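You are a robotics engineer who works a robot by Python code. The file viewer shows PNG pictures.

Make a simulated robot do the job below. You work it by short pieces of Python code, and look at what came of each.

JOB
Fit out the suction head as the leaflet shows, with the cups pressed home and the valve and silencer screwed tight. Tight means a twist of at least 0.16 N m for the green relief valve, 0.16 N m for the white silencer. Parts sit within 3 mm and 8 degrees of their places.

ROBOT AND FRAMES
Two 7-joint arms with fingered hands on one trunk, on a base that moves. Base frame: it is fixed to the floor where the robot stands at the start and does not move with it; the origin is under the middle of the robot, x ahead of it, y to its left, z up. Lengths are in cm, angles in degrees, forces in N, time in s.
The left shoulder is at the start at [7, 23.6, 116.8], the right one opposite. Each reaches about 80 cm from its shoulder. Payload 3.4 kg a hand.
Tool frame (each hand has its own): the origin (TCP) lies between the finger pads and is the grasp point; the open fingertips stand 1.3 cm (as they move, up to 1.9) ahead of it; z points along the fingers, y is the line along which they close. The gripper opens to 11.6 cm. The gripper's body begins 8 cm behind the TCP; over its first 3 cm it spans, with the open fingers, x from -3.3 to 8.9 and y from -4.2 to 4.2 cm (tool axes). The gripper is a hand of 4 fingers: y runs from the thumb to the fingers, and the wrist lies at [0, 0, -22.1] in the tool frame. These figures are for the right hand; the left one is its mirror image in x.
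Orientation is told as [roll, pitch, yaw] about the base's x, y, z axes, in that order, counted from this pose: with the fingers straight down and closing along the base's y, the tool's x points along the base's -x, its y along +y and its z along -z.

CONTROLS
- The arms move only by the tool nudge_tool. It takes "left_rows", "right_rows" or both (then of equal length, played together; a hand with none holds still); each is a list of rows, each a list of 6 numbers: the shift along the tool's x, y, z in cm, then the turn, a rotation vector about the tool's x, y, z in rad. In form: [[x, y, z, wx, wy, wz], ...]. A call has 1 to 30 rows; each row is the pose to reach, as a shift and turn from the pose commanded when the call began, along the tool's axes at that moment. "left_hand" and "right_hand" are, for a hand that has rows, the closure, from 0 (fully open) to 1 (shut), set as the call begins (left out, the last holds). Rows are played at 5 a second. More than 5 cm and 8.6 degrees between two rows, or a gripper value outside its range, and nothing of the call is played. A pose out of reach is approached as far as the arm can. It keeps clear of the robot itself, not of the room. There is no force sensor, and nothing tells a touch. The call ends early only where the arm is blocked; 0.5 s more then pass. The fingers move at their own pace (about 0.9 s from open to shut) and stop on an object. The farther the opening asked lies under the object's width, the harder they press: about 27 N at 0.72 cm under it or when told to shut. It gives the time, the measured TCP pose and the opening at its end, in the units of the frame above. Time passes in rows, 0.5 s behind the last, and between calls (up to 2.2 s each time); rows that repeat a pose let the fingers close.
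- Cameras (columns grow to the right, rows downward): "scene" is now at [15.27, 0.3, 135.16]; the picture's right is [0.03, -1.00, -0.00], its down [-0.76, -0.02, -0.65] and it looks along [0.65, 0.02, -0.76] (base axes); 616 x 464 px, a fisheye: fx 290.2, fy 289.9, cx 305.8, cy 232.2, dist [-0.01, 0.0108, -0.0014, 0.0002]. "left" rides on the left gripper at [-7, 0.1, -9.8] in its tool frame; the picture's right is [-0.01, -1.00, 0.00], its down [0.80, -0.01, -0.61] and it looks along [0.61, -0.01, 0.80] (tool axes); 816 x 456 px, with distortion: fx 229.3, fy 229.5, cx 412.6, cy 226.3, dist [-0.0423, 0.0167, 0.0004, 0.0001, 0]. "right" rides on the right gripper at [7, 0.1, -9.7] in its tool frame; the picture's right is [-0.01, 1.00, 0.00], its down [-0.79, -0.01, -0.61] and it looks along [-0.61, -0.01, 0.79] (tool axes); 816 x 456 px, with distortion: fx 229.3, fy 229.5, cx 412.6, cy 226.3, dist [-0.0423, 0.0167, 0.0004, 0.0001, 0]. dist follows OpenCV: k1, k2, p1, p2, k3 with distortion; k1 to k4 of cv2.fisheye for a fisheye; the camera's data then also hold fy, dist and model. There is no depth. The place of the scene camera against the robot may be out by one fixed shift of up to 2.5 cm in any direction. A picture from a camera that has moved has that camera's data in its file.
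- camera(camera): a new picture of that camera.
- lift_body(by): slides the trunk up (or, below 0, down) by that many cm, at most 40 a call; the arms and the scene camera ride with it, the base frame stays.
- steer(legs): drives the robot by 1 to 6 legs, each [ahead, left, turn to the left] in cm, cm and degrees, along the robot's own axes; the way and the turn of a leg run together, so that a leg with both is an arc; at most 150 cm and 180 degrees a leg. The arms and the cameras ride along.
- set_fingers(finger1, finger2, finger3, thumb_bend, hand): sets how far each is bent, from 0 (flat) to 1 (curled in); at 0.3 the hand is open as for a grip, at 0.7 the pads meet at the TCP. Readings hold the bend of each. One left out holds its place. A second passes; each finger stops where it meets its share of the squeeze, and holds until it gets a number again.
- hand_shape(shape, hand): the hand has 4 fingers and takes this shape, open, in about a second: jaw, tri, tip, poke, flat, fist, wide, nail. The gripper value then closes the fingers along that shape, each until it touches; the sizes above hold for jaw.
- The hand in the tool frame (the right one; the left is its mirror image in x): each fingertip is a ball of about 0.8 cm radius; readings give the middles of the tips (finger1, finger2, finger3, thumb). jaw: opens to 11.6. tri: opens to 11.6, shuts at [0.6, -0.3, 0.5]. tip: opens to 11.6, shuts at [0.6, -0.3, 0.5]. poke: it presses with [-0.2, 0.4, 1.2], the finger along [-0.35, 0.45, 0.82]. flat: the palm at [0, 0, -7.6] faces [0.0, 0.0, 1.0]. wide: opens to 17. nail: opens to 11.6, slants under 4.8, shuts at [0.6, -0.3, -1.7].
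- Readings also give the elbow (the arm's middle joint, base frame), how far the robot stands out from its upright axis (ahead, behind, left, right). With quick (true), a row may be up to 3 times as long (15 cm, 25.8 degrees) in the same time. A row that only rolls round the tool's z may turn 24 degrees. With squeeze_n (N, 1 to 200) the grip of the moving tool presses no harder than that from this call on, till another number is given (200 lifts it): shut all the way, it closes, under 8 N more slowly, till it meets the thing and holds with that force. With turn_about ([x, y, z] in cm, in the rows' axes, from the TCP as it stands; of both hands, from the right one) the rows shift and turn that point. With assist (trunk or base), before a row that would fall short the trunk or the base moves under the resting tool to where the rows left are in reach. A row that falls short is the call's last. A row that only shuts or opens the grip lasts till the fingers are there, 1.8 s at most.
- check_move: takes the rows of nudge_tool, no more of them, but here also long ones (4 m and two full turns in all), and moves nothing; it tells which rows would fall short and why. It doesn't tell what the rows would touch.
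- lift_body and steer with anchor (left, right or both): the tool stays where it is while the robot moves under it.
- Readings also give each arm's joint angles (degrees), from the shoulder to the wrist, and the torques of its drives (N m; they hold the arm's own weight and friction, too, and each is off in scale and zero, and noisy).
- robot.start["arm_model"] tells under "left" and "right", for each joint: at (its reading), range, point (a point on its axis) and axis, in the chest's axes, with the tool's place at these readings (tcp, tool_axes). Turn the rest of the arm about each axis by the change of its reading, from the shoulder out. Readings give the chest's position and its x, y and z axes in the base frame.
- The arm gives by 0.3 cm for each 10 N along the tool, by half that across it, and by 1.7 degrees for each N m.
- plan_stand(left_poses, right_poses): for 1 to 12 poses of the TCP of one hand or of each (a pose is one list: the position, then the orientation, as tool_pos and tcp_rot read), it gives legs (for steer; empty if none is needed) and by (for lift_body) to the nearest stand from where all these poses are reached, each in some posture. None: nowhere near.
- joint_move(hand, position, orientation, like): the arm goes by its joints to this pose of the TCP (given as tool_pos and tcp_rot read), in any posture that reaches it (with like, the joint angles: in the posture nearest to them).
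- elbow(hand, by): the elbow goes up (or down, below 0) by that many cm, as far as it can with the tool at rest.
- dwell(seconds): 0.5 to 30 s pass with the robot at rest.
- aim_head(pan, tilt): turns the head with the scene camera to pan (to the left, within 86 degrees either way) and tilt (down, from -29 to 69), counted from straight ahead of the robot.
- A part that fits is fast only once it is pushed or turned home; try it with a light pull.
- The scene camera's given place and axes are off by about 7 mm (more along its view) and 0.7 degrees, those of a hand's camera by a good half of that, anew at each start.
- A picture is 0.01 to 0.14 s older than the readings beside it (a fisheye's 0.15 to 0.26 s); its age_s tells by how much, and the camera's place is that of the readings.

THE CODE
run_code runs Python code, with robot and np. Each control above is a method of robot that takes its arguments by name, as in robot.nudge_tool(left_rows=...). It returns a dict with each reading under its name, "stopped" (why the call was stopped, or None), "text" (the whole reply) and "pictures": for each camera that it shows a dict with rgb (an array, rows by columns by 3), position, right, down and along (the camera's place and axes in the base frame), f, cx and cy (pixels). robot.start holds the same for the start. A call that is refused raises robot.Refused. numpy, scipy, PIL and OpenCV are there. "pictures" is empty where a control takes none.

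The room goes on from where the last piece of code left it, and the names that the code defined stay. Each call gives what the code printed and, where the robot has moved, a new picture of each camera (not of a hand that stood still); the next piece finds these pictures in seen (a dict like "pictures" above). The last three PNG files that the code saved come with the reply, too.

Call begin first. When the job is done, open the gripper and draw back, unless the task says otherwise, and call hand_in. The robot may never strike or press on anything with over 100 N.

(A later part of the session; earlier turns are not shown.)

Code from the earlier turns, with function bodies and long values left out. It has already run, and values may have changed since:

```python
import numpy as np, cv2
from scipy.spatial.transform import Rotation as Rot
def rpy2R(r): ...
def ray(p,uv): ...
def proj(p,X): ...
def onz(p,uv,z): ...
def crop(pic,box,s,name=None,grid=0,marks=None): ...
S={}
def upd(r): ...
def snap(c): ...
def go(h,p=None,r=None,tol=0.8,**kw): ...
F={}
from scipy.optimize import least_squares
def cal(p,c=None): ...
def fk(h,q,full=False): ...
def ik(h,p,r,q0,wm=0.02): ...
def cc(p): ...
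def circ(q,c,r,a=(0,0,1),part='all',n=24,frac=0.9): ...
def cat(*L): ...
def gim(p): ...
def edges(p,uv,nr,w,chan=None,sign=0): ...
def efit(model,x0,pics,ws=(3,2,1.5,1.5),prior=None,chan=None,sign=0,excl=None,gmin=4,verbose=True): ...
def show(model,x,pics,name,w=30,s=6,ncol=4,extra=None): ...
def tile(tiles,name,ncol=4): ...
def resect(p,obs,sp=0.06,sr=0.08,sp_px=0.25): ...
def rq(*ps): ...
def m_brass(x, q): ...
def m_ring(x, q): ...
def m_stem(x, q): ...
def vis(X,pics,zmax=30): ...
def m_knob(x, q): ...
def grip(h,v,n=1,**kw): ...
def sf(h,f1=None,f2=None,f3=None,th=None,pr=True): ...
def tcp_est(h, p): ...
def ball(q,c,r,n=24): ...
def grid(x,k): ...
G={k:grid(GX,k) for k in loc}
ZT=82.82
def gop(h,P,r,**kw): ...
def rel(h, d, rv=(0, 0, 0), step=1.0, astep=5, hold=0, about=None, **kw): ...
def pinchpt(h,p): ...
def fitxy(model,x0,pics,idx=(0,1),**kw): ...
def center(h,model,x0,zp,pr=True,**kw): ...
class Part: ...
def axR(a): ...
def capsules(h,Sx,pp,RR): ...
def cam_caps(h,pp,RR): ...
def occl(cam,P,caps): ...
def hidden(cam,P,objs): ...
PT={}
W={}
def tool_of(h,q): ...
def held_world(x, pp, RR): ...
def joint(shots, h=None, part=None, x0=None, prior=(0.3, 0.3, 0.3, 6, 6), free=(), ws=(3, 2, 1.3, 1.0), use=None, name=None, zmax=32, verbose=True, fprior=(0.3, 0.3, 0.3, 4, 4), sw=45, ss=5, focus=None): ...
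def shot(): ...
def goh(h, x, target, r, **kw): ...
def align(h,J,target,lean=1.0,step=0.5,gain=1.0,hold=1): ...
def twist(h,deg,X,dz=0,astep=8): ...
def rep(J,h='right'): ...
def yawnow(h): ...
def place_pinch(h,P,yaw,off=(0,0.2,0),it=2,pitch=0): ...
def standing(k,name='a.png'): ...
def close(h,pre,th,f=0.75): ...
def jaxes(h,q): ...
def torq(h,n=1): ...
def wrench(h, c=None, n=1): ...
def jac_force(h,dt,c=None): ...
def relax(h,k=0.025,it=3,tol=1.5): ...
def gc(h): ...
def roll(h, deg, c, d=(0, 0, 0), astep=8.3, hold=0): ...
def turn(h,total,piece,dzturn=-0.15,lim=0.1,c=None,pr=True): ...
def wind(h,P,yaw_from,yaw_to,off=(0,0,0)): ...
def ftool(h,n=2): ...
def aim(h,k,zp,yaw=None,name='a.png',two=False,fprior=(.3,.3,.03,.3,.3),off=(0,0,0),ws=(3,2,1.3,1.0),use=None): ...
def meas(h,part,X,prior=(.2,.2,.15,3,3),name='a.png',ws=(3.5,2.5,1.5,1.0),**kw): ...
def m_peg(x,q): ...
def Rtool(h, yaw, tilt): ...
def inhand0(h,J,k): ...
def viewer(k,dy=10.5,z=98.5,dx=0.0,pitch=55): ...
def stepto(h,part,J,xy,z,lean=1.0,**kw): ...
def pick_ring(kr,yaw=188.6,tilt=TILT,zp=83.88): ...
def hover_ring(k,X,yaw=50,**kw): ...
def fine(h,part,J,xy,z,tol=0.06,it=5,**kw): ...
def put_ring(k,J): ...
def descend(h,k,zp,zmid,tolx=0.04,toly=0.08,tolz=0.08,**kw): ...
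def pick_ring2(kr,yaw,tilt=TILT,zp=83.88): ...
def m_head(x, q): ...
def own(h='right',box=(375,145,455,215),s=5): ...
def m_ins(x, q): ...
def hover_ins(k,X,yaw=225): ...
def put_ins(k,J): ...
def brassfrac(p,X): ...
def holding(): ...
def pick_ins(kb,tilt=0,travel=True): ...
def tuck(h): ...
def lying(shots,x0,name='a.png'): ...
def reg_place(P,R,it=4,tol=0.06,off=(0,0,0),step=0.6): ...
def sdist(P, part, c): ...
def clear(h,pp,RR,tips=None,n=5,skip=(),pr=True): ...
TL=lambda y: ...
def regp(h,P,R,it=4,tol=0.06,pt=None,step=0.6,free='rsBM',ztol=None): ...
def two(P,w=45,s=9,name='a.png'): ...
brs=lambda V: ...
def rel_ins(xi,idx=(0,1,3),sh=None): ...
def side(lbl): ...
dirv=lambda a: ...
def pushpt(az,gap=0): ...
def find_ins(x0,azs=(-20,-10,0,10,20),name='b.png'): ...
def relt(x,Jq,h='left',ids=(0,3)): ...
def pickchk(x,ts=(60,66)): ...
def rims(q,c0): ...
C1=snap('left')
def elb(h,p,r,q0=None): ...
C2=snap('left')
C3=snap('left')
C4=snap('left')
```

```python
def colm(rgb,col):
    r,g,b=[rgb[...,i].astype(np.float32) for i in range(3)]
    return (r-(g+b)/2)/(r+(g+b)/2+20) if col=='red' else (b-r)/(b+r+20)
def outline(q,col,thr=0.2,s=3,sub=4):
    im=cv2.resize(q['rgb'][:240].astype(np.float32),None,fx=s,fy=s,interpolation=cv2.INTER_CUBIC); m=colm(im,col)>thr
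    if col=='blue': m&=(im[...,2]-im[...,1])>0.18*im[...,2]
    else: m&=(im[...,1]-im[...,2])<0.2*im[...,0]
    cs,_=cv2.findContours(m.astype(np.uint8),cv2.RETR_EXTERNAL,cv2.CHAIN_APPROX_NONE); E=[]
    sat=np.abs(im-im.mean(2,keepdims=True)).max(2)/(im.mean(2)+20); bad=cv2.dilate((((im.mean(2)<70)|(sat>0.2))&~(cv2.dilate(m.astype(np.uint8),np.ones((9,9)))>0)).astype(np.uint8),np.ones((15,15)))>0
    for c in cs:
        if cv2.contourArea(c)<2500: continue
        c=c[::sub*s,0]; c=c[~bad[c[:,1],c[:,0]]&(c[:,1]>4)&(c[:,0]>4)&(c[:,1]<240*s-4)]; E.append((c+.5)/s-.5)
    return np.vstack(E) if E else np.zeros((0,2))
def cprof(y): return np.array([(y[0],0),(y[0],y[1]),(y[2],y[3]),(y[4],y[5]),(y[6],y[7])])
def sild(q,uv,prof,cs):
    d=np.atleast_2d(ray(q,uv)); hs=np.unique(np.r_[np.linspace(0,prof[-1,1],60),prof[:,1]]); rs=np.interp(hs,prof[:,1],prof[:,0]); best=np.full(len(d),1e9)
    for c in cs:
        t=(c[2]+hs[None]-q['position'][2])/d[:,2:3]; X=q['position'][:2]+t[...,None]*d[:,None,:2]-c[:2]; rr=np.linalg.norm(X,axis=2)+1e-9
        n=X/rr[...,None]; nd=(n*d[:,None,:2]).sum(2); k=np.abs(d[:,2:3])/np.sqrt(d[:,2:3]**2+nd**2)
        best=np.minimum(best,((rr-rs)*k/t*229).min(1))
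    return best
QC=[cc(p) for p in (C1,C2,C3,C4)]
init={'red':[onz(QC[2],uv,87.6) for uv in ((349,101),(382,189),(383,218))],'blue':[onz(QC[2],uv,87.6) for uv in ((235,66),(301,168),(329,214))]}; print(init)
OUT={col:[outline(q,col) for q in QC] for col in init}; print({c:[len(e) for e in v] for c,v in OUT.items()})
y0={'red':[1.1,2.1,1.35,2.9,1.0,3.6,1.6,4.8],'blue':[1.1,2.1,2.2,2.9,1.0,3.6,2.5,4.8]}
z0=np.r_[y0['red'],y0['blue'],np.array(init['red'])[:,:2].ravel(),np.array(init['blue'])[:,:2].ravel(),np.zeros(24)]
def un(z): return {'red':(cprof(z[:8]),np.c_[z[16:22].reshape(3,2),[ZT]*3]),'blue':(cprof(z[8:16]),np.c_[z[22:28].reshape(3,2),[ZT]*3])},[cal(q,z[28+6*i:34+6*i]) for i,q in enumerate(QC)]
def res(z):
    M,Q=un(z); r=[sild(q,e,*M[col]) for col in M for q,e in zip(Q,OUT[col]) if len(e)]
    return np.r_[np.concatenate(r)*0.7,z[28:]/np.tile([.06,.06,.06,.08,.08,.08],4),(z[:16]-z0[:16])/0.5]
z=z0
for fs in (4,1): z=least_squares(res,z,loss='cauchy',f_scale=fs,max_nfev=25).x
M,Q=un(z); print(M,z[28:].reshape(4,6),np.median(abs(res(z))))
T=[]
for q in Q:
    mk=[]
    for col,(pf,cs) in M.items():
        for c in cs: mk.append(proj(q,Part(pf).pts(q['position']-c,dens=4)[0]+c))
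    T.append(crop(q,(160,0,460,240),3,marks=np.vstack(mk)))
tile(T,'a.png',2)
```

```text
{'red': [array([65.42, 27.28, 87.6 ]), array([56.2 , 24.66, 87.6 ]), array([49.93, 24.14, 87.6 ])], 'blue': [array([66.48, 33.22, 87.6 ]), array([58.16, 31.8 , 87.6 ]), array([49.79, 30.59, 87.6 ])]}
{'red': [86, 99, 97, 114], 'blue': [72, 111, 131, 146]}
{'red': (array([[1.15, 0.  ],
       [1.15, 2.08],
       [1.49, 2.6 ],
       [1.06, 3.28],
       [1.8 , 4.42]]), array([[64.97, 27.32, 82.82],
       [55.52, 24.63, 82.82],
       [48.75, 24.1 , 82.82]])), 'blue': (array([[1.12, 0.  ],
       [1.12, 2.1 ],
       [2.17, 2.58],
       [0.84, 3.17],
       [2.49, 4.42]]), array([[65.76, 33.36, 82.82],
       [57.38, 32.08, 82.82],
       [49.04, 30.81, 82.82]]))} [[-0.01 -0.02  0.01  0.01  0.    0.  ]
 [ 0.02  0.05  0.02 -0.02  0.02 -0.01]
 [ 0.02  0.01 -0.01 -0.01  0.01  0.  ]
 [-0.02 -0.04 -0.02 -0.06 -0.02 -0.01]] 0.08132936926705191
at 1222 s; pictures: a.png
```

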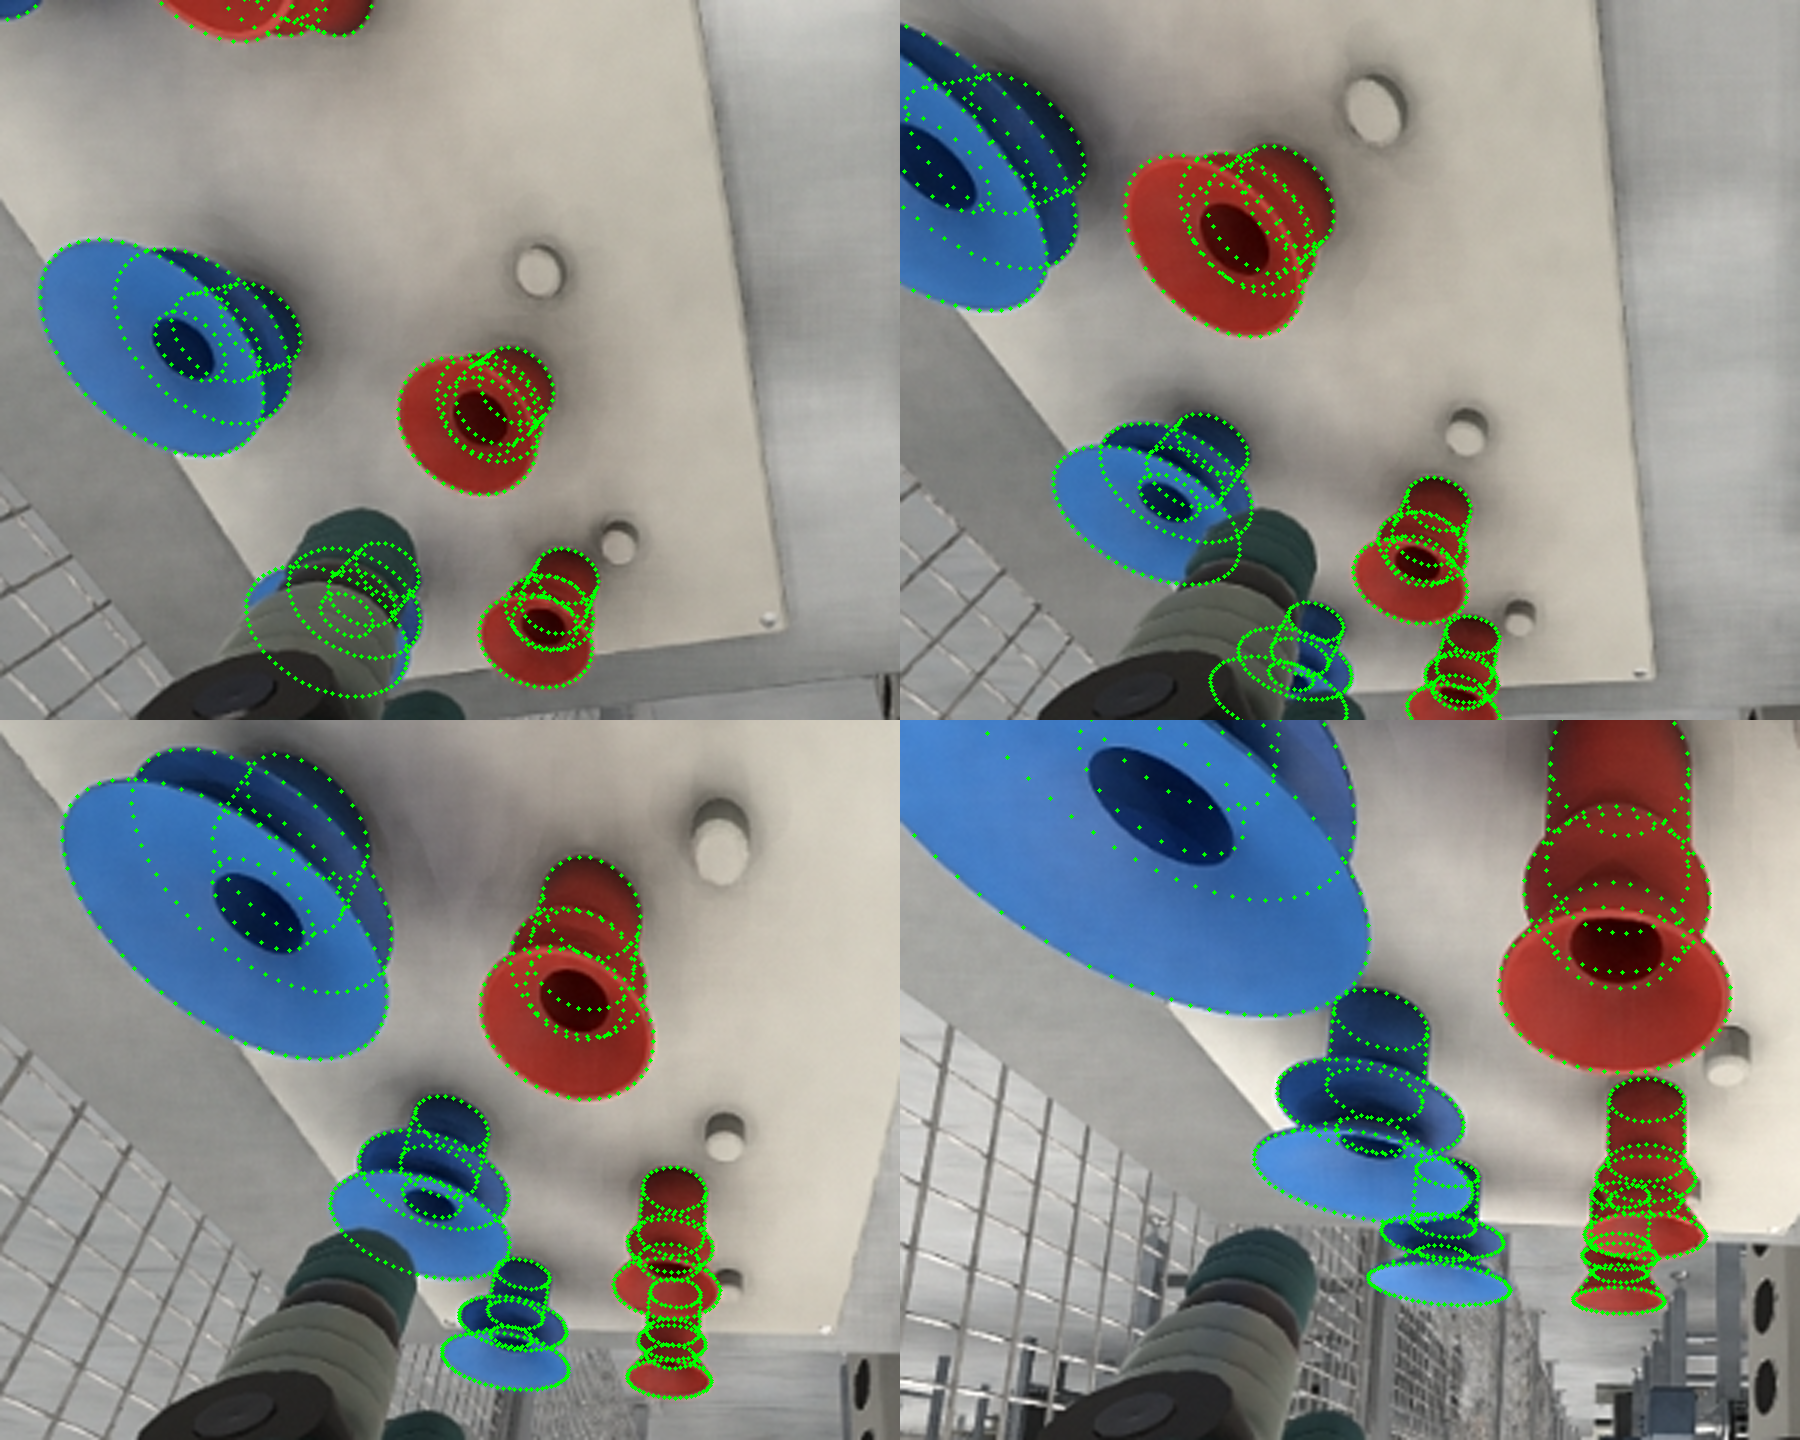

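```python
CUP={}
for col in M:
    for i,c in enumerate(M[col][1]): CUP[col+str(i+1)]=c.copy()
for col in M:
    c=M[col][1][0]
    rb=efit(lambda x,q:circ(q,c+[0,0,x[1]],x[0],part='far'),[0.7,3.5],Q[1:],ws=(4,3,2,1.5)); 
    rl=efit(lambda x,q:circ(q,c+[0,0,x[1]],x[0],part='far'),[M[col][0][-1,0],4.42],Q[1:3],ws=(2,1.5))
    rb2=efit(lambda x,q:circ(q,c+[0,0,x[1]],x[0],part='all'),rb,Q[1:3],ws=(2,1.5))
src='''
class Cup(Part):
    def __init__(s,prof,hb,rb=0.7): Part.__init__(s,prof,skip=(1,3)); s.hb=hb; s.rb=rb
    def inside(s,X,eps=0.03):
        r=np.hypot(X[...,0],X[...,1]); return Part.inside(s,X,eps)&(r>np.interp(X[...,2],[s.hb,s.H],[s.rb,s.prof[-1,0]-0.1])+eps)
    def pts(s,c,dens=3.5):
        P,T=Part.pts(s,c,dens); t=np.linspace(0,2*np.pi,16,endpoint=False)
        return np.vstack([P,np.c_[s.rb*np.cos(t),s.rb*np.sin(t),np.full(16,s.hb)]]),np.vstack([T,np.c_[-np.sin(t),np.cos(t),np.zeros(16)]])
'''
open('lib11.py','w').write(src); exec(src)
PT['blue']=Cup([(1.11,0),(1.11,2.1),(2.15,2.58),(1.05,3.2),(2.47,4.42)],3.5); PT['red']=Cup([(1.11,0),(1.11,2.1),(1.45,2.6),(1.03,3.25),(1.76,4.42)],3.5)
for col in ('blue','red'):
    for hb in (4.4,4.0,3.7,3.5,3.3,3.1,2.9,2.6):
        out=[]
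        for lo,hi in ((3.25,4.5),(2.1,3.2)):
            pf=PT[col].prof; hs=np.linspace(lo,min(hi,4.42),60); pts=np.c_[np.interp(hs,pf[:,1],pf[:,0]),hs]
            for y in np.arange(4,0.7,-0.02):
                tp=[[1.9,y,0.5]]*2+[[1.9,-y,.5]]*2; a,b,r=capsules('left',{'left_fingertips':tp},np.zeros(3),np.eye(3))[0]; P=a+np.linspace(0,1.6,25)[:,None]*(b-a)
                X=np.c_[np.hypot(P[:,0],P[:,1]),hb-(P[:,2]-0.5)]; D=np.linalg.norm(X[:,None]-pts[None],axis=2)
                if D.min()<0.78:
                    i,j=np.unravel_index(D.argmin(),D.shape); n=pts[j]-X[i]; out.append((round(y,2),round(float(np.degrees(np.arctan2(n[1],-n[0])))))); break
        print(col,hb,'lip (y, push angle up)/fold',out)
```

```text
fit [0.74 3.45] n 36 of 36 med 0.0
fit [1.8  4.42] n 24 of 24 med 0.01
fit [0.74 3.45] n 48 of 48 med 0.0
fit [0.74 3.45] n 36 of 36 med 0.11
fit [2.49 4.43] n 23 of 24 med 0.1
fit [0.74 3.44] n 48 of 48 med 0.12
blue 4.4 lip (y, push angle up)/fold [(np.float64(2.62), 1)]
blue 4.0 lip (y, push angle up)/fold [(np.float64(2.48), 25)]
blue 3.7 lip (y, push angle up)/fold [(np.float64(2.3), 25)]
blue 3.5 lip (y, push angle up)/fold [(np.float64(2.16), 26), (np.float64(0.9), -60)]
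blue 3.3 lip (y, push angle up)/fold [(np.float64(2.02), 27), (np.float64(1.56), -61)]
blue 3.1 lip (y, push angle up)/fold [(np.float64(1.86), 29), (np.float64(1.94), -42)]
blue 2.9 lip (y, push angle up)/fold [(np.float64(1.7), 30), (np.float64(2.12), -24)]
blue 2.6 lip (y, push angle up)/fold [(np.float64(1.44), 34), (np.float64(2.2), -1)]
red 4.4 lip (y, push angle up)/fold [(np.float64(1.68), 1)]
red 4.0 lip (y, push angle up)/fold [(np.float64(1.5), 25)]
red 3.7 lip (y, push angle up)/fold [(np.float64(1.26), 27)]
red 3.5 lip (y, push angle up)/fold [(np.float64(1.1), 29)]
red 3.3 lip (y, push angle up)/fold [(np.float64(0.94), 24)]
red 3.1 lip (y, push angle up)/fold [(np.float64(0.76), 26), (np.float64(0.78), -33)]
red 2.9 lip (y, push angle up)/fold [(np.float64(1.04), -22)]
red 2.6 lip (y, push angle up)/fold [(np.float64(1.16), 0)]
at 1222 s; pictures: none, as the robot has not moved
```

```python
for col,rl in (('blue',2.48),('red',1.78)):
    PT[col].prof[-1,0]=rl; PT[col].hb=3.45; PT[col].rb=0.735
for k,c in CUP.items(): W[k]=(k[:-1],list(c))
T4=lambda y:[[-1.9,y,.5],[1.9,y,.5],[1.9,-y,.5],[-1.9,-y,.5]]
TC=np.array([0,0,0.5])
for k in ('blue1','blue2','blue3'):
    print(k)
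    for yaw in (-80,-60,-40,-20,0,20,40,60,90):
        R=rpy2R([0,0,yaw]); pp=CUP[k]+[0,0,3.15]-R@TC; o=clear('left',pp,R,T4(3.4),pr=False,skip=(k,)); q,e,el=elb('left',pp,R,np.array([65,75,-85,98,-99,72,yaw-60.]))
        print('  ',yaw,o[0],np.round(q),e)
```

```text
blue1
   -80 (1.0, 'f3.mid', 'blue2') [  64.   74.  -86.   93.  -98.   69. -150.] 0.001
   -60 (0.07, 'th.mid', 'red1') [  62.   74.  -83.   93.  -99.   70. -130.] 0.0
   -40 (-0.9, 'th.tip', 'red1') [  61.   74.  -82.   93.  -99.   70. -110.] 0.0
   -20 (-0.82, 'th.mid', 'red1') [ 61.  74. -82.  93. -99.  70. -90.] 0.0
   0 (-0.62, 'f3.mid', 'red1') [ 60.  74. -82.  93. -99.  70. -70.] 0.0
   20 (-0.91, 'f3.tip', 'red1') [ 60.  74. -82.  93. -99.  70. -50.] 0.0
   40 (-0.29, 'f3.mid', 'red1') [ 60.  74. -82.  93. -99.  70. -30.] 0.0
   60 (0.62, 'f2.mid', 'blue2') [ 60.  74. -82.  93. -99.  70. -10.] 0.0
   90 (0.64, 'f2.mid', 'blue2') [ 60.  74. -82.  93. -99.  70.  20.] 0.0
blue2
   -80 (0.96, 'f3.mid', 'blue3') [  47.   88.  -75.  113. -103.   65. -143.] 0.001
   -60 (0.29, 'f3.mid', 'blue3') [  46.   88.  -74.  113. -103.   65. -123.] 0.0
   -40 (0.23, 'th.mid', 'red2') [  46.   88.  -74.  113. -103.   65. -103.] 0.0
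   -20 (0.72, 'th.mid', 'red2') [  46.   88.  -74.  113. -103.   65.  -83.] 0.0
   0 (0.38, 'f3.mid', 'red2') [  46.   88.  -74.  113. -103.   65.  -63.] 0.0
   20 (0.38, 'f3.mid', 'red2') [  46.   88.  -74.  113. -103.   65.  -43.] 0.0
   40 (1.41, 'f3.mid', 'red2') [  46.   88.  -74.  113. -103.   65.  -23.] 0.0
   60 (0.57, 'f2.mid', 'blue3') [  46.   88.  -74.  113. -103.   65.   -3.] 0.0
   90 (0.6, 'f2.mid', 'blue3') [  46.   88.  -74.  113. -103.   65.   27.] 0.0
blue3
   -80 (0.96, 'f1.mid', 'blue2') [  16.  105.  -58.  129. -106.   50. -134.] 0.001
   -60 (0.29, 'f1.mid', 'blue2') [  29.  103.  -69.  129. -107.   53. -115.] 0.001
   -40 (-0.37, 'th.mid', 'red3') [  33.  103.  -72.  129. -108.   54.  -96.] 0.001
   -20 (-0.57, 'th.mid', 'red3') [  34.  103.  -73.  129. -108.   54.  -76.] 0.001
   0 (0.15, 'f3.mid', 'red3') [  34.  103.  -73.  129. -108.   54.  -56.] 0.001
   20 (-0.65, 'f3.mid', 'red3') [  34.  103.  -73.  129. -108.   54.  -36.] 0.001
   40 (-0.13, 'f3.mid', 'red3') [  34.  103.  -73.  129. -108.   54.  -16.] 0.001
   60 (0.57, 'th.mid', 'blue2') [  34.  103.  -73.  129. -108.   54.    4.] 0.001
   90 (0.6, 'th.mid', 'blue2') [  34.  103.  -73.  129. -108.   54.   34.] 0.001
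at 1222 s; pictures: none, as the robot has not moved
```

```python
src='''
def aimcup(k,h='left',name='a.png'):
    J=joint([{h:snap(h)}],free=[k],fprior=(.3,.3,.04,.7,.7),use=lambda n:False,verbose=False,ws=(4,3,2,1.3,1),name=name,sw=80,ss=4)
    pp,RR=tool_of(h,J['Q'][0]); c=J['O'][k][1]; return c,pp,RR,J
def tocup(k,hb,R,pt,it=3,tol=0.07,step=0.8,h='left'):
    for i in range(it+1):
        c,pp,RR,J=aimcup(k,h); d=c+[0,0,hb]-(pp+RR@pt); rv=np.degrees(Rot.from_matrix(R@RR.T).as_rotvec()); rv[2]=0; print('cup',c,'err',d,rv)
        if np.linalg.norm(d)<tol or i==it: break
        rel(h,d,rv if np.linalg.norm(rv)>0.5 else (0,0,0),step=step,hold=1,about=pt)
    return c,pp,RR
'''
open('lib12.py','w').write(src); exec(src)
k='blue1'; R=rpy2R([0,0,98.6]); c=CUP[k]
go('left',[63,27,96],[0,15,30],show=False); go('left',c+[0,0,11],R); print(S['left_elbow'])
grip('left',0.53,2,squeeze_n=12)
tocup(k,6.5,R,TC,it=1); clear('left',c+[0,0,3.15]-R@TC,R)
```

```text
left t 1226.3 pos [65.73, 33.44, 93.75] rot [-0.1, 0.1, 98.4] w 11.5 q [87.8, 78.6, -101.1, 98.8, -92.4, 76.8, 28.8]
[36.97, 41.11, 122.94]
0.53 w 5.39 [0.52, 0.52, 0.52, 0.51] [[-1.89, 3.53, 0.55], [1.88, 3.34, 0.4], [1.86, -3.46, 0.5], [-1.82, -3.42, 0.42]]
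cup [65.72 33.44 82.86] err [ 0.06  0.12 -3.86] [0.14 0.15 0.  ]
cup [65.76 33.55 82.86] err [0.03 0.11 0.08] [0.13 0.13 0.  ]
[(0.83, 'th.tip', 'blue1'), (0.9, 'f3.tip', 'blue1'), (0.91, 'f2.tip', 'blue1'), (0.94, 'th.mid', 'blue1'), (0.96, 'f3.mid', 'blue1')]
at 1230 s; pictures: scene, left, a.png
```

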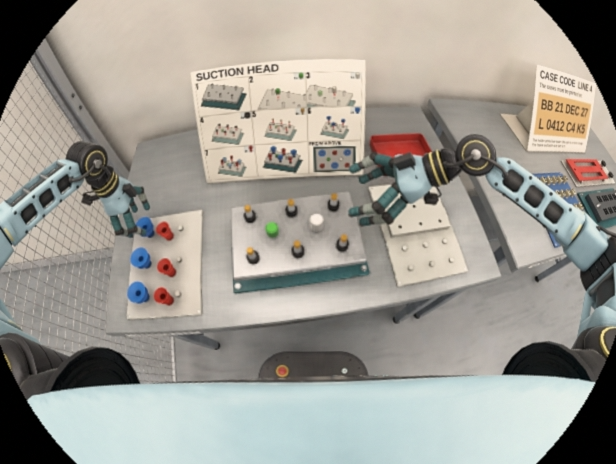

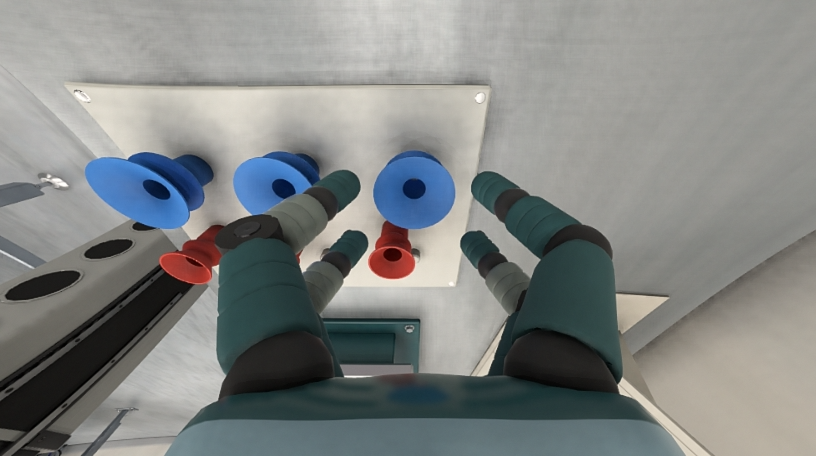

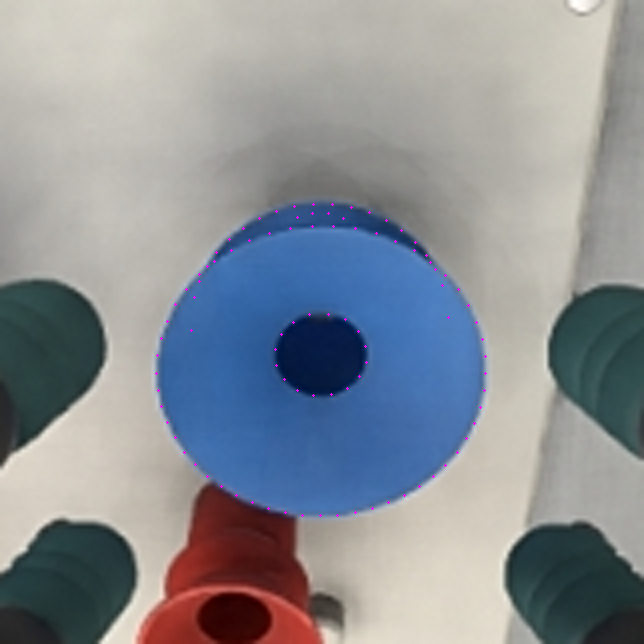

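```python
c,pp,RR=tocup(k,3.15,R,TC,it=3); t0=np.array(S['left_joint torques'])
grip('left',0.72,2); grip('left',0.80,2); grip('left',0.9,3); print(np.array(S['left_joint torques'])-t0)
c2,pp,RR,J=aimcup(k); print(c2,RR.T@(c2-pp))
```

```text
cup [65.76 33.55 82.86] err [ 0.03  0.11 -3.27] [0.13 0.13 0.  ]
cup [65.74 33.49 82.86] err [-0.04  0.04  0.18] [0.15 0.05 0.  ]
cup [65.74 33.5  82.88] err [ 0.09  0.1  -0.05] [0.15 0.13 0.  ]
cup [65.77 33.56 82.87] err [-0.01 -0.01  0.02] [0.15 0.1  0.  ]
0.72 w 3.25 [0.59, 0.59, 0.59, 0.59] [[-1.9, 2.4, 0.4], [1.92, 2.38, 0.42], [1.94, -2.5, 0.48], [-1.78, -2.42, 0.48]]
0.8 w 2.31 [0.64, 0.63, 0.63, 0.63] [[-1.9, 1.77, 0.36], [1.92, 1.79, 0.4], [1.85, -1.78, 0.46], [-1.9, -1.65, 0.44]]
0.9 w 2.36 [0.64, 0.64, 0.64, 0.63] [[-1.92, 1.7, 0.35], [1.92, 1.71, 0.36], [1.95, -1.67, 0.32], [-1.99, -1.63, 0.3]]
[ 0.4  -0.15 -0.07  0.03 -0.02  0.01  0.03]
[65.82 33.57 82.91] [ 0.01 -0.04  3.48]
at 1236 s; pictures: scene, left, a.png
```

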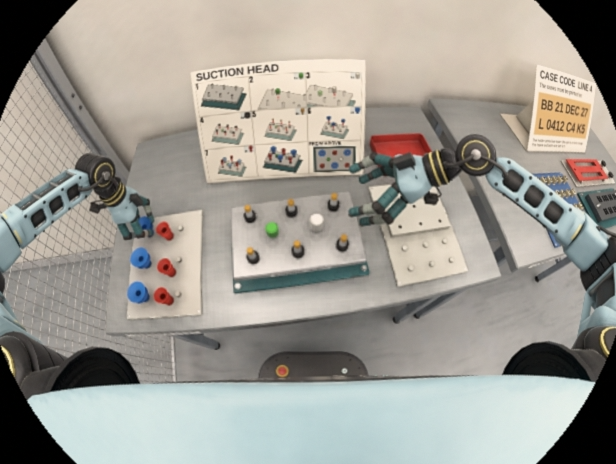

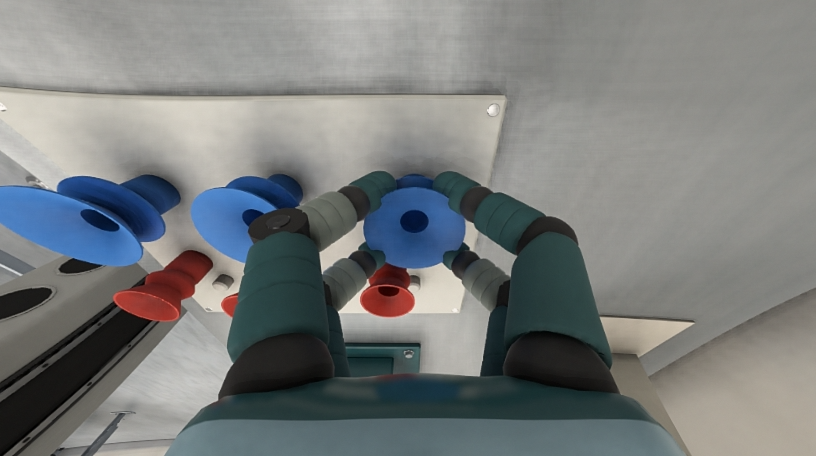

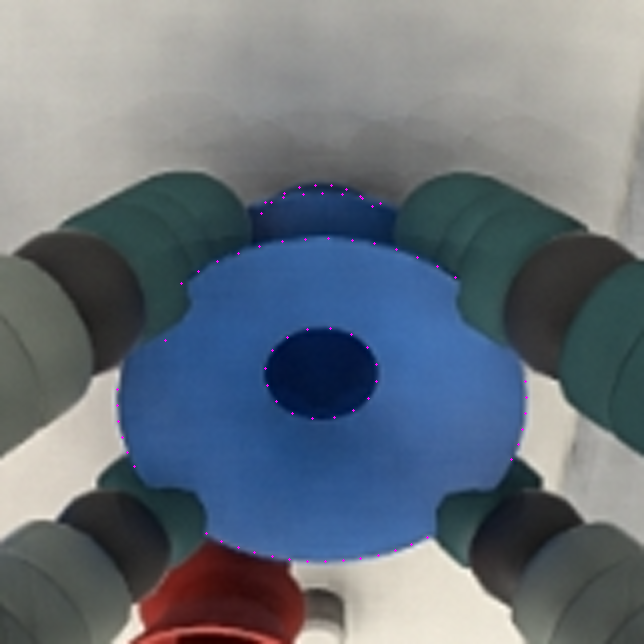

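```python
Wk=W.pop(k); rel('left',[0,0,1.5],step=0.3,hold=1); print(S['left_width'],S['left_fingertips'],np.array(S['left_joint torques'])-t0)
XC=np.array([0,0,3.48,0,0]); pc_=dict(prior=(.2,.2,.2,4,4),sw=70,ss=5)
J=joint([{'left':snap('left')}],'left','blue',XC,use=lambda n:False,name='a.png',**pc_)
upd(robot.dwell(seconds=2)); print(S['left_width'],S['left_fingertips'])
J=joint([{'left':snap('left')}],'left','blue',XC,use=lambda n:False,name='a.png',**pc_)
```

```text
2.27 [[-1.92, 1.7, 0.35], [1.92, 1.71, 0.36], [1.95, -1.67, 0.32], [-1.91, -1.55, 0.4]] [ 0.8  -0.51  0.03 -0.09 -0.03  0.1   0.  ]
held [-0.06 -0.03  3.42  0.53 -0.02] sd [0.02 0.02 0.02 0.18 0.37] n [70] world [65.83 33.57 84.79] lean [-0.08 -0.45]
2.27 [[-1.92, 1.7, 0.35], [1.92, 1.71, 0.36], [1.95, -1.67, 0.32], [-1.91, -1.55, 0.4]]
held [-0.05 -0.03  3.42  0.5  -0.08] sd [0.02 0.02 0.02 0.18 0.37] n [70] world [65.82 33.57 84.78] lean [ 0.   -0.41]
at 1239 s; pictures: scene, left, a.png
```

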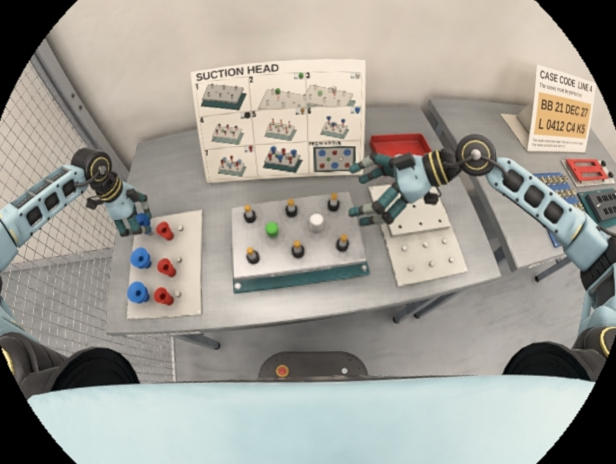

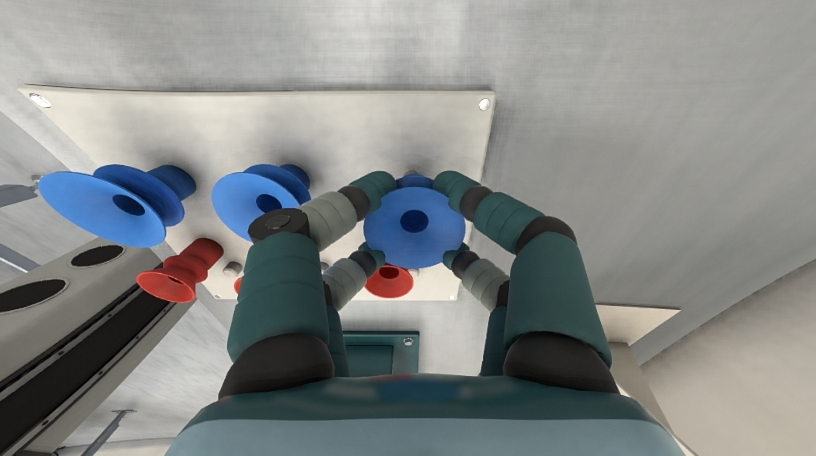

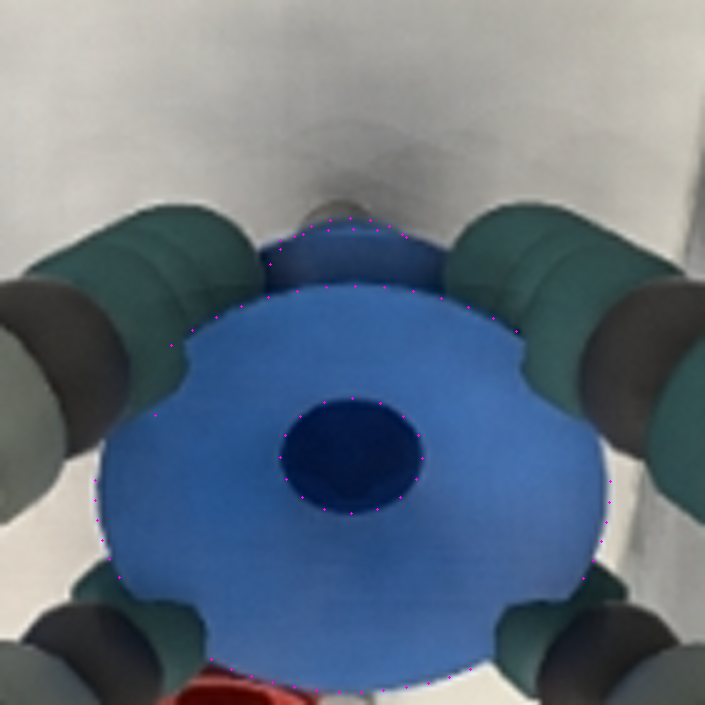

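```python
XC=J['x'].copy()
def rview(k,dy=11,dx=-1.5,z=98.6):
    go('right',[G[k][0]+dx,G[k][1]-dy,z],Rtool('right',86,52),show=False)
rel('left',[0,0,12],step=2); go('left',[66,18,101],[0,0,50],show=False)
ks='sBL'; rview(ks); Rp=rpy2R([0,0,8.6])
goh('left',XC,[*G[ks][:2],96.5],Rp,show=False); goh('left',XC,[*G[ks][:2],94.6],Rp,hold=1,step=1)
pc_=dict(prior=(.1,.1,.1,2,2),sw=60,ss=6)
J=meas('left','blue',XC,**pc_)
```

```text
left t 1248.1 pos [66.12, 4.92, 97.89] rot [-0.3, 0.1, 8.7] w 2.23 q [90.6, 42.6, -97.5, 108.1, -91.9, 82.9, -16.0]
held [ 0.02 -0.04  3.44 -0.11 -0.34] sd [0.01 0.02 0.01 0.16 0.33] n [30, 69] world [66.15  4.9  94.52] lean [ 0.26 -0.19]
at 1248 s; pictures: scene, right, left, a.png
```

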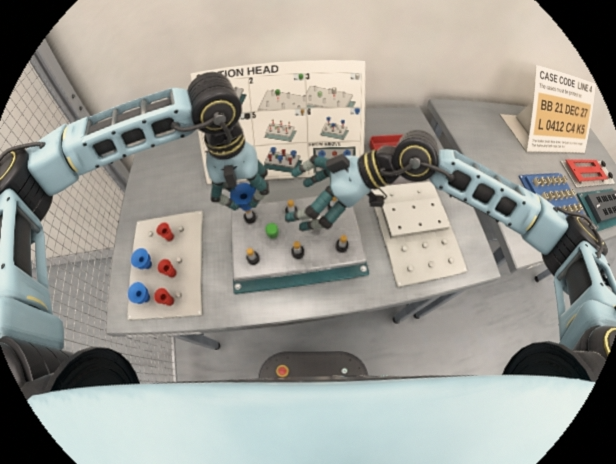

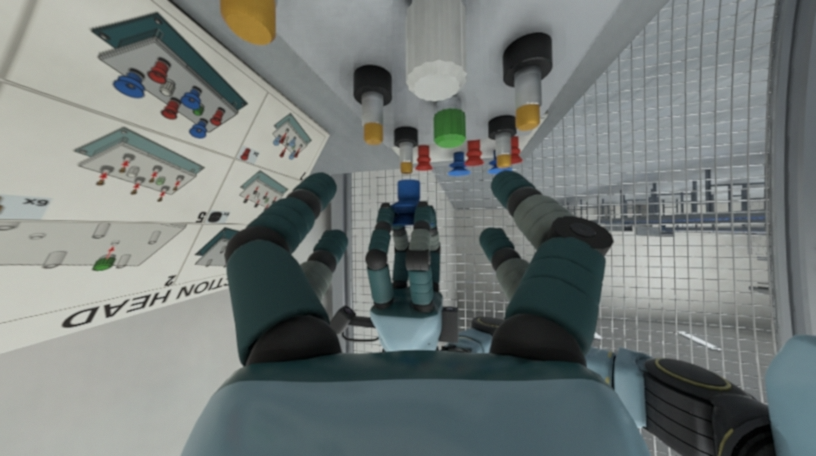

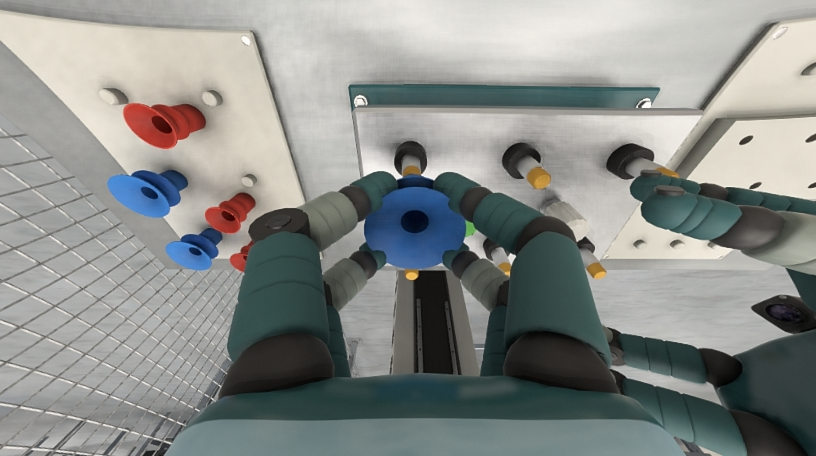

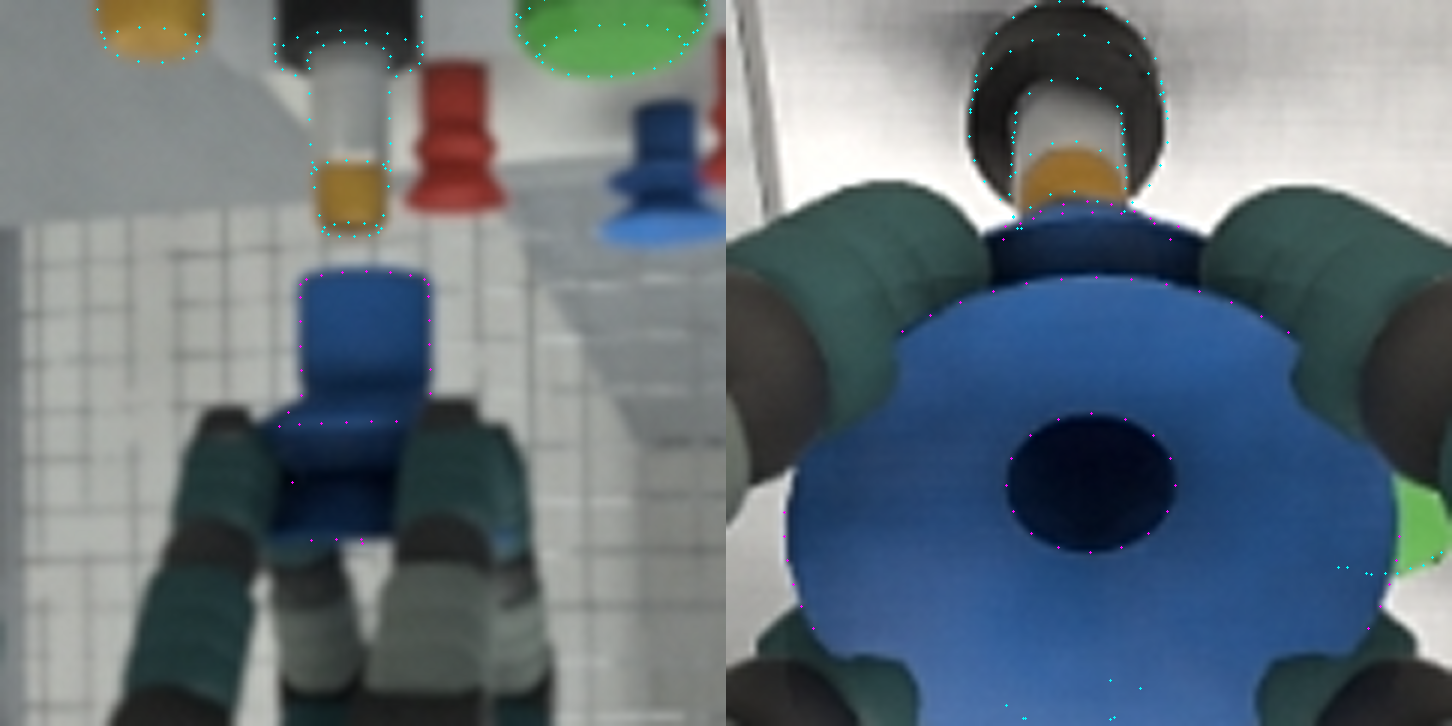

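```python
pc_=dict(prior=(.08,.08,.08,1.5,1.5),sw=60,ss=6,ws=(2.5,1.5,1))
xy=np.array(G[ks][:2]); J=fine('left','blue',J,xy,93.8,tol=0.06,it=5,**pc_)
t0=torq('left',3)
def Fz(n=1): return jac_force('left',torq('left',n)-t0,c=[0,0,2])
for z in (93.3,92.8,92.3,91.9):
    J=stepto('left','blue',J,xy,z,lean=0,**pc_); f=Fz(); print('   F',f)
    if J['c'][2]>z+0.2 or f[2]>8: break
```

```text
z 93.78 err [-0.04  0.14] lean [0.7  0.36] x [ 0.07 -0.06  3.46 -0.61  0.13] F [-0.55  0.18  0.04] tq [11.29, 0.53, 6.33, -0.02]
z 93.73 err [ 0.02 -0.03] lean [ 0.02 -0.38] x [ 0.08 -0.05  3.48 -0.48 -0.06] F [ 0.29 -0.65  0.  ] tq [11.75, -0.43, 6.75, 0.17]
z 93.27 err [0.01 0.02] lean [ 0.08 -0.83] x [ 0.08 -0.03  3.49 -0.44 -0.5 ] F [-0.24 -0.11 -0.06] tq [10.8, 0.11, 6.51, 0.03]
   F [-0.23  0.34  1.46]
z 92.84 err [ 0.   -0.06] lean [ 0.37 -0.85] x [ 0.11 -0.02  3.5  -0.71 -0.6 ] F [-0.06 -0.12 -0.03] tq [10.77, 0.29, 6.63, 0.18]
   F [-0.05  0.31  1.13]
z 92.3 err [0.01 0.05] lean [ 0.42 -0.45] x [ 0.11 -0.06  3.49 -0.76 -0.29] F [-0.68 -1.48  0.05] tq [11.16, 0.72, 5.94, -0.16]
   F [-0.65 -0.99  1.87]
z 91.77 err [-0.01  0.05] lean [ 0.2  -0.45] x [ 0.1  -0.05  3.46 -0.84 -0.31] F [-0.81 -0.85  0.  ] tq [12.07, 0.62, 6.27, 0.41]
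   F [-0.62 -0.39  0.45]
at 1256 s; pictures: scene, left, a.png
```

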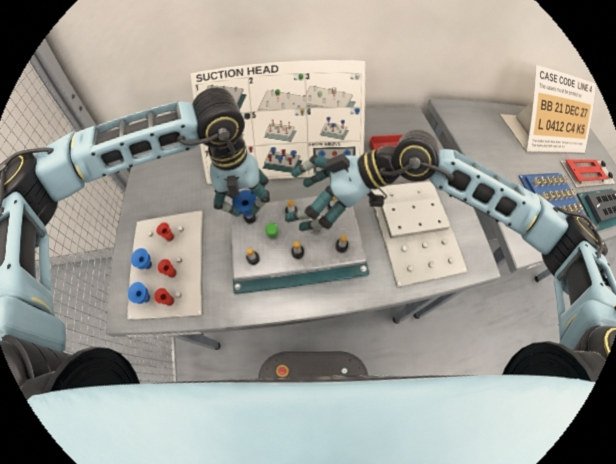

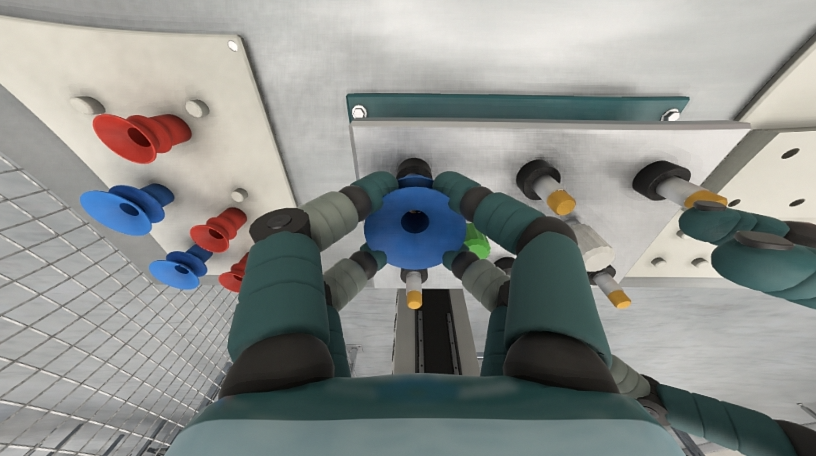

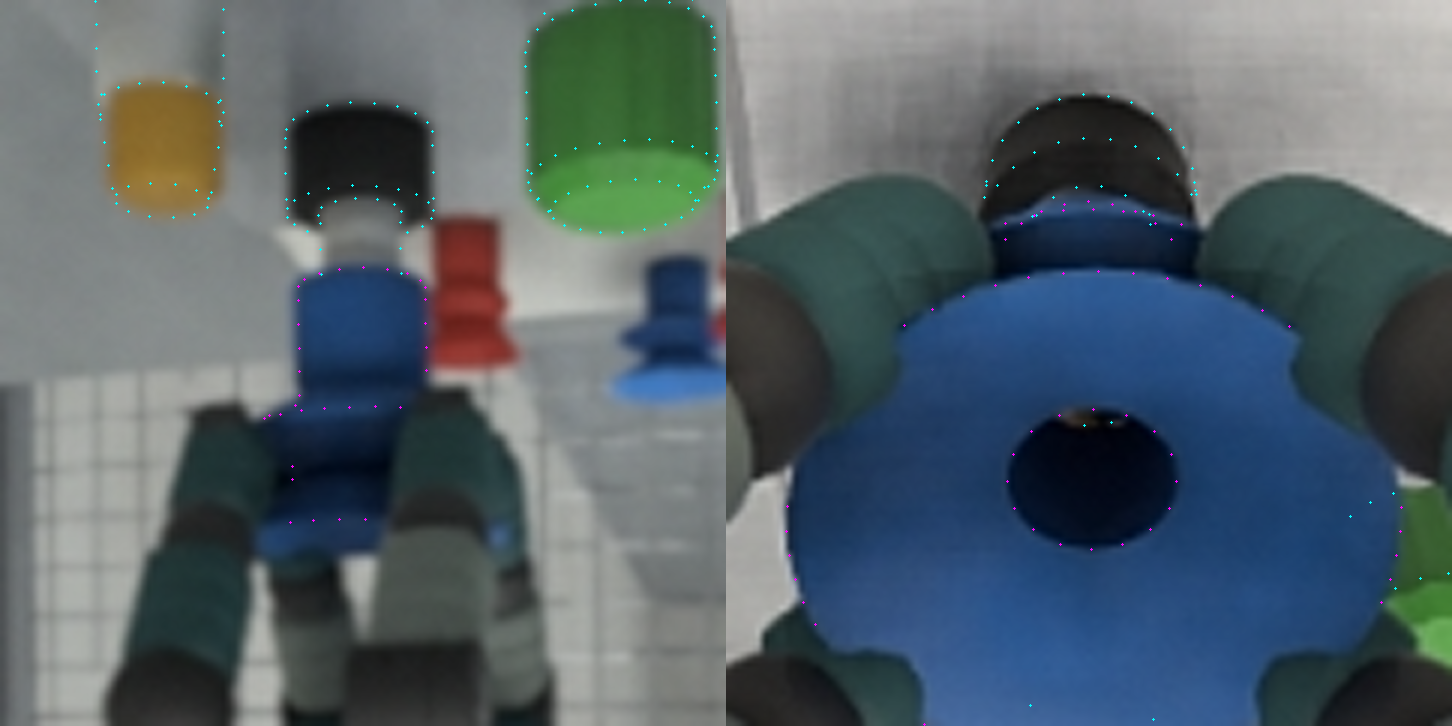

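```python
def push(J,part,n,dz=0.2,fmax=25,zend=90.5):
    for i in range(n):
        rel('left',[0,0,-dz],hold=1); f=Fz(2); J=meas('left',part,J['x'],verbose=False,**pc_)
        print('cup z',round(J['c'][2],2),'err',J['c'][:2]-xy,'tcp',round(J['tool'][0][2],2),'x',J['x'],'F',f,'w',S['left_width'],'tipz',[t[2] for t in S['left_fingertips']])
        if f[2]>fmax or (J['c'][2]<zend and f[2]>10): break
    return J
J=push(J,'blue',9,fmax=14)
```

```text
cup z 91.74 err [ 0.06 -0.01] tcp 95.14 x [ 0.09 -0.07  3.4  -0.82  0.12] F [-2.31 -0.52  1.39] w 2.34 tipz [0.34, 0.3, 0.31, 0.29]
cup z 91.43 err [0.05 0.02] tcp 94.89 x [ 0.08 -0.04  3.45 -0.73 -0.29] F [-1.12 -0.44  1.31] w 2.24 tipz [0.34, 0.28, 0.32, 0.37]
cup z 91.24 err [0.04 0.01] tcp 94.66 x [ 0.09 -0.02  3.42 -0.79 -0.4 ] F [-2.87 -0.35  1.71] w 2.33 tipz [0.34, 0.29, 0.31, 0.29]
cup z 91.15 err [0.04 0.07] tcp 94.55 x [ 0.07 -0.03  3.41 -0.66 -0.26] F [-1.85 -1.3   1.89] w 2.33 tipz [0.34, 0.29, 0.31, 0.29]
cup z 90.98 err [0.06 0.03] tcp 94.39 x [ 0.07 -0.02  3.4  -0.69 -0.36] F [-3.11 -0.59  1.88] w 2.33 tipz [0.34, 0.29, 0.31, 0.29]
cup z 90.8 err [0.05 0.05] tcp 94.22 x [ 0.09 -0.01  3.42 -0.82 -0.59] F [-3.58 -1.66  3.18] w 2.33 tipz [0.34, 0.29, 0.31, 0.29]
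cup z 90.65 err [0.03 0.08] tcp 94.07 x [ 0.11 -0.01  3.42 -0.95 -0.64] F [-3.59 -1.97  3.09] w 2.33 tipz [0.34, 0.29, 0.31, 0.26]
cup z 90.55 err [-0.02  0.04] tcp 93.97 x [ 0.12 -0.02  3.42 -0.95 -0.57] F [-4.15 -2.56  5.11] w 2.34 tipz [0.34, 0.29, 0.31, 0.26]
cup z 90.55 err [-0.01  0.02] tcp 93.96 x [ 0.11 -0.02  3.41 -0.9  -0.48] F [-1.83 -1.62  9.43] w 2.34 tipz [0.34, 0.29, 0.31, 0.32]
at 1269 s; pictures: scene, left, a.png
```

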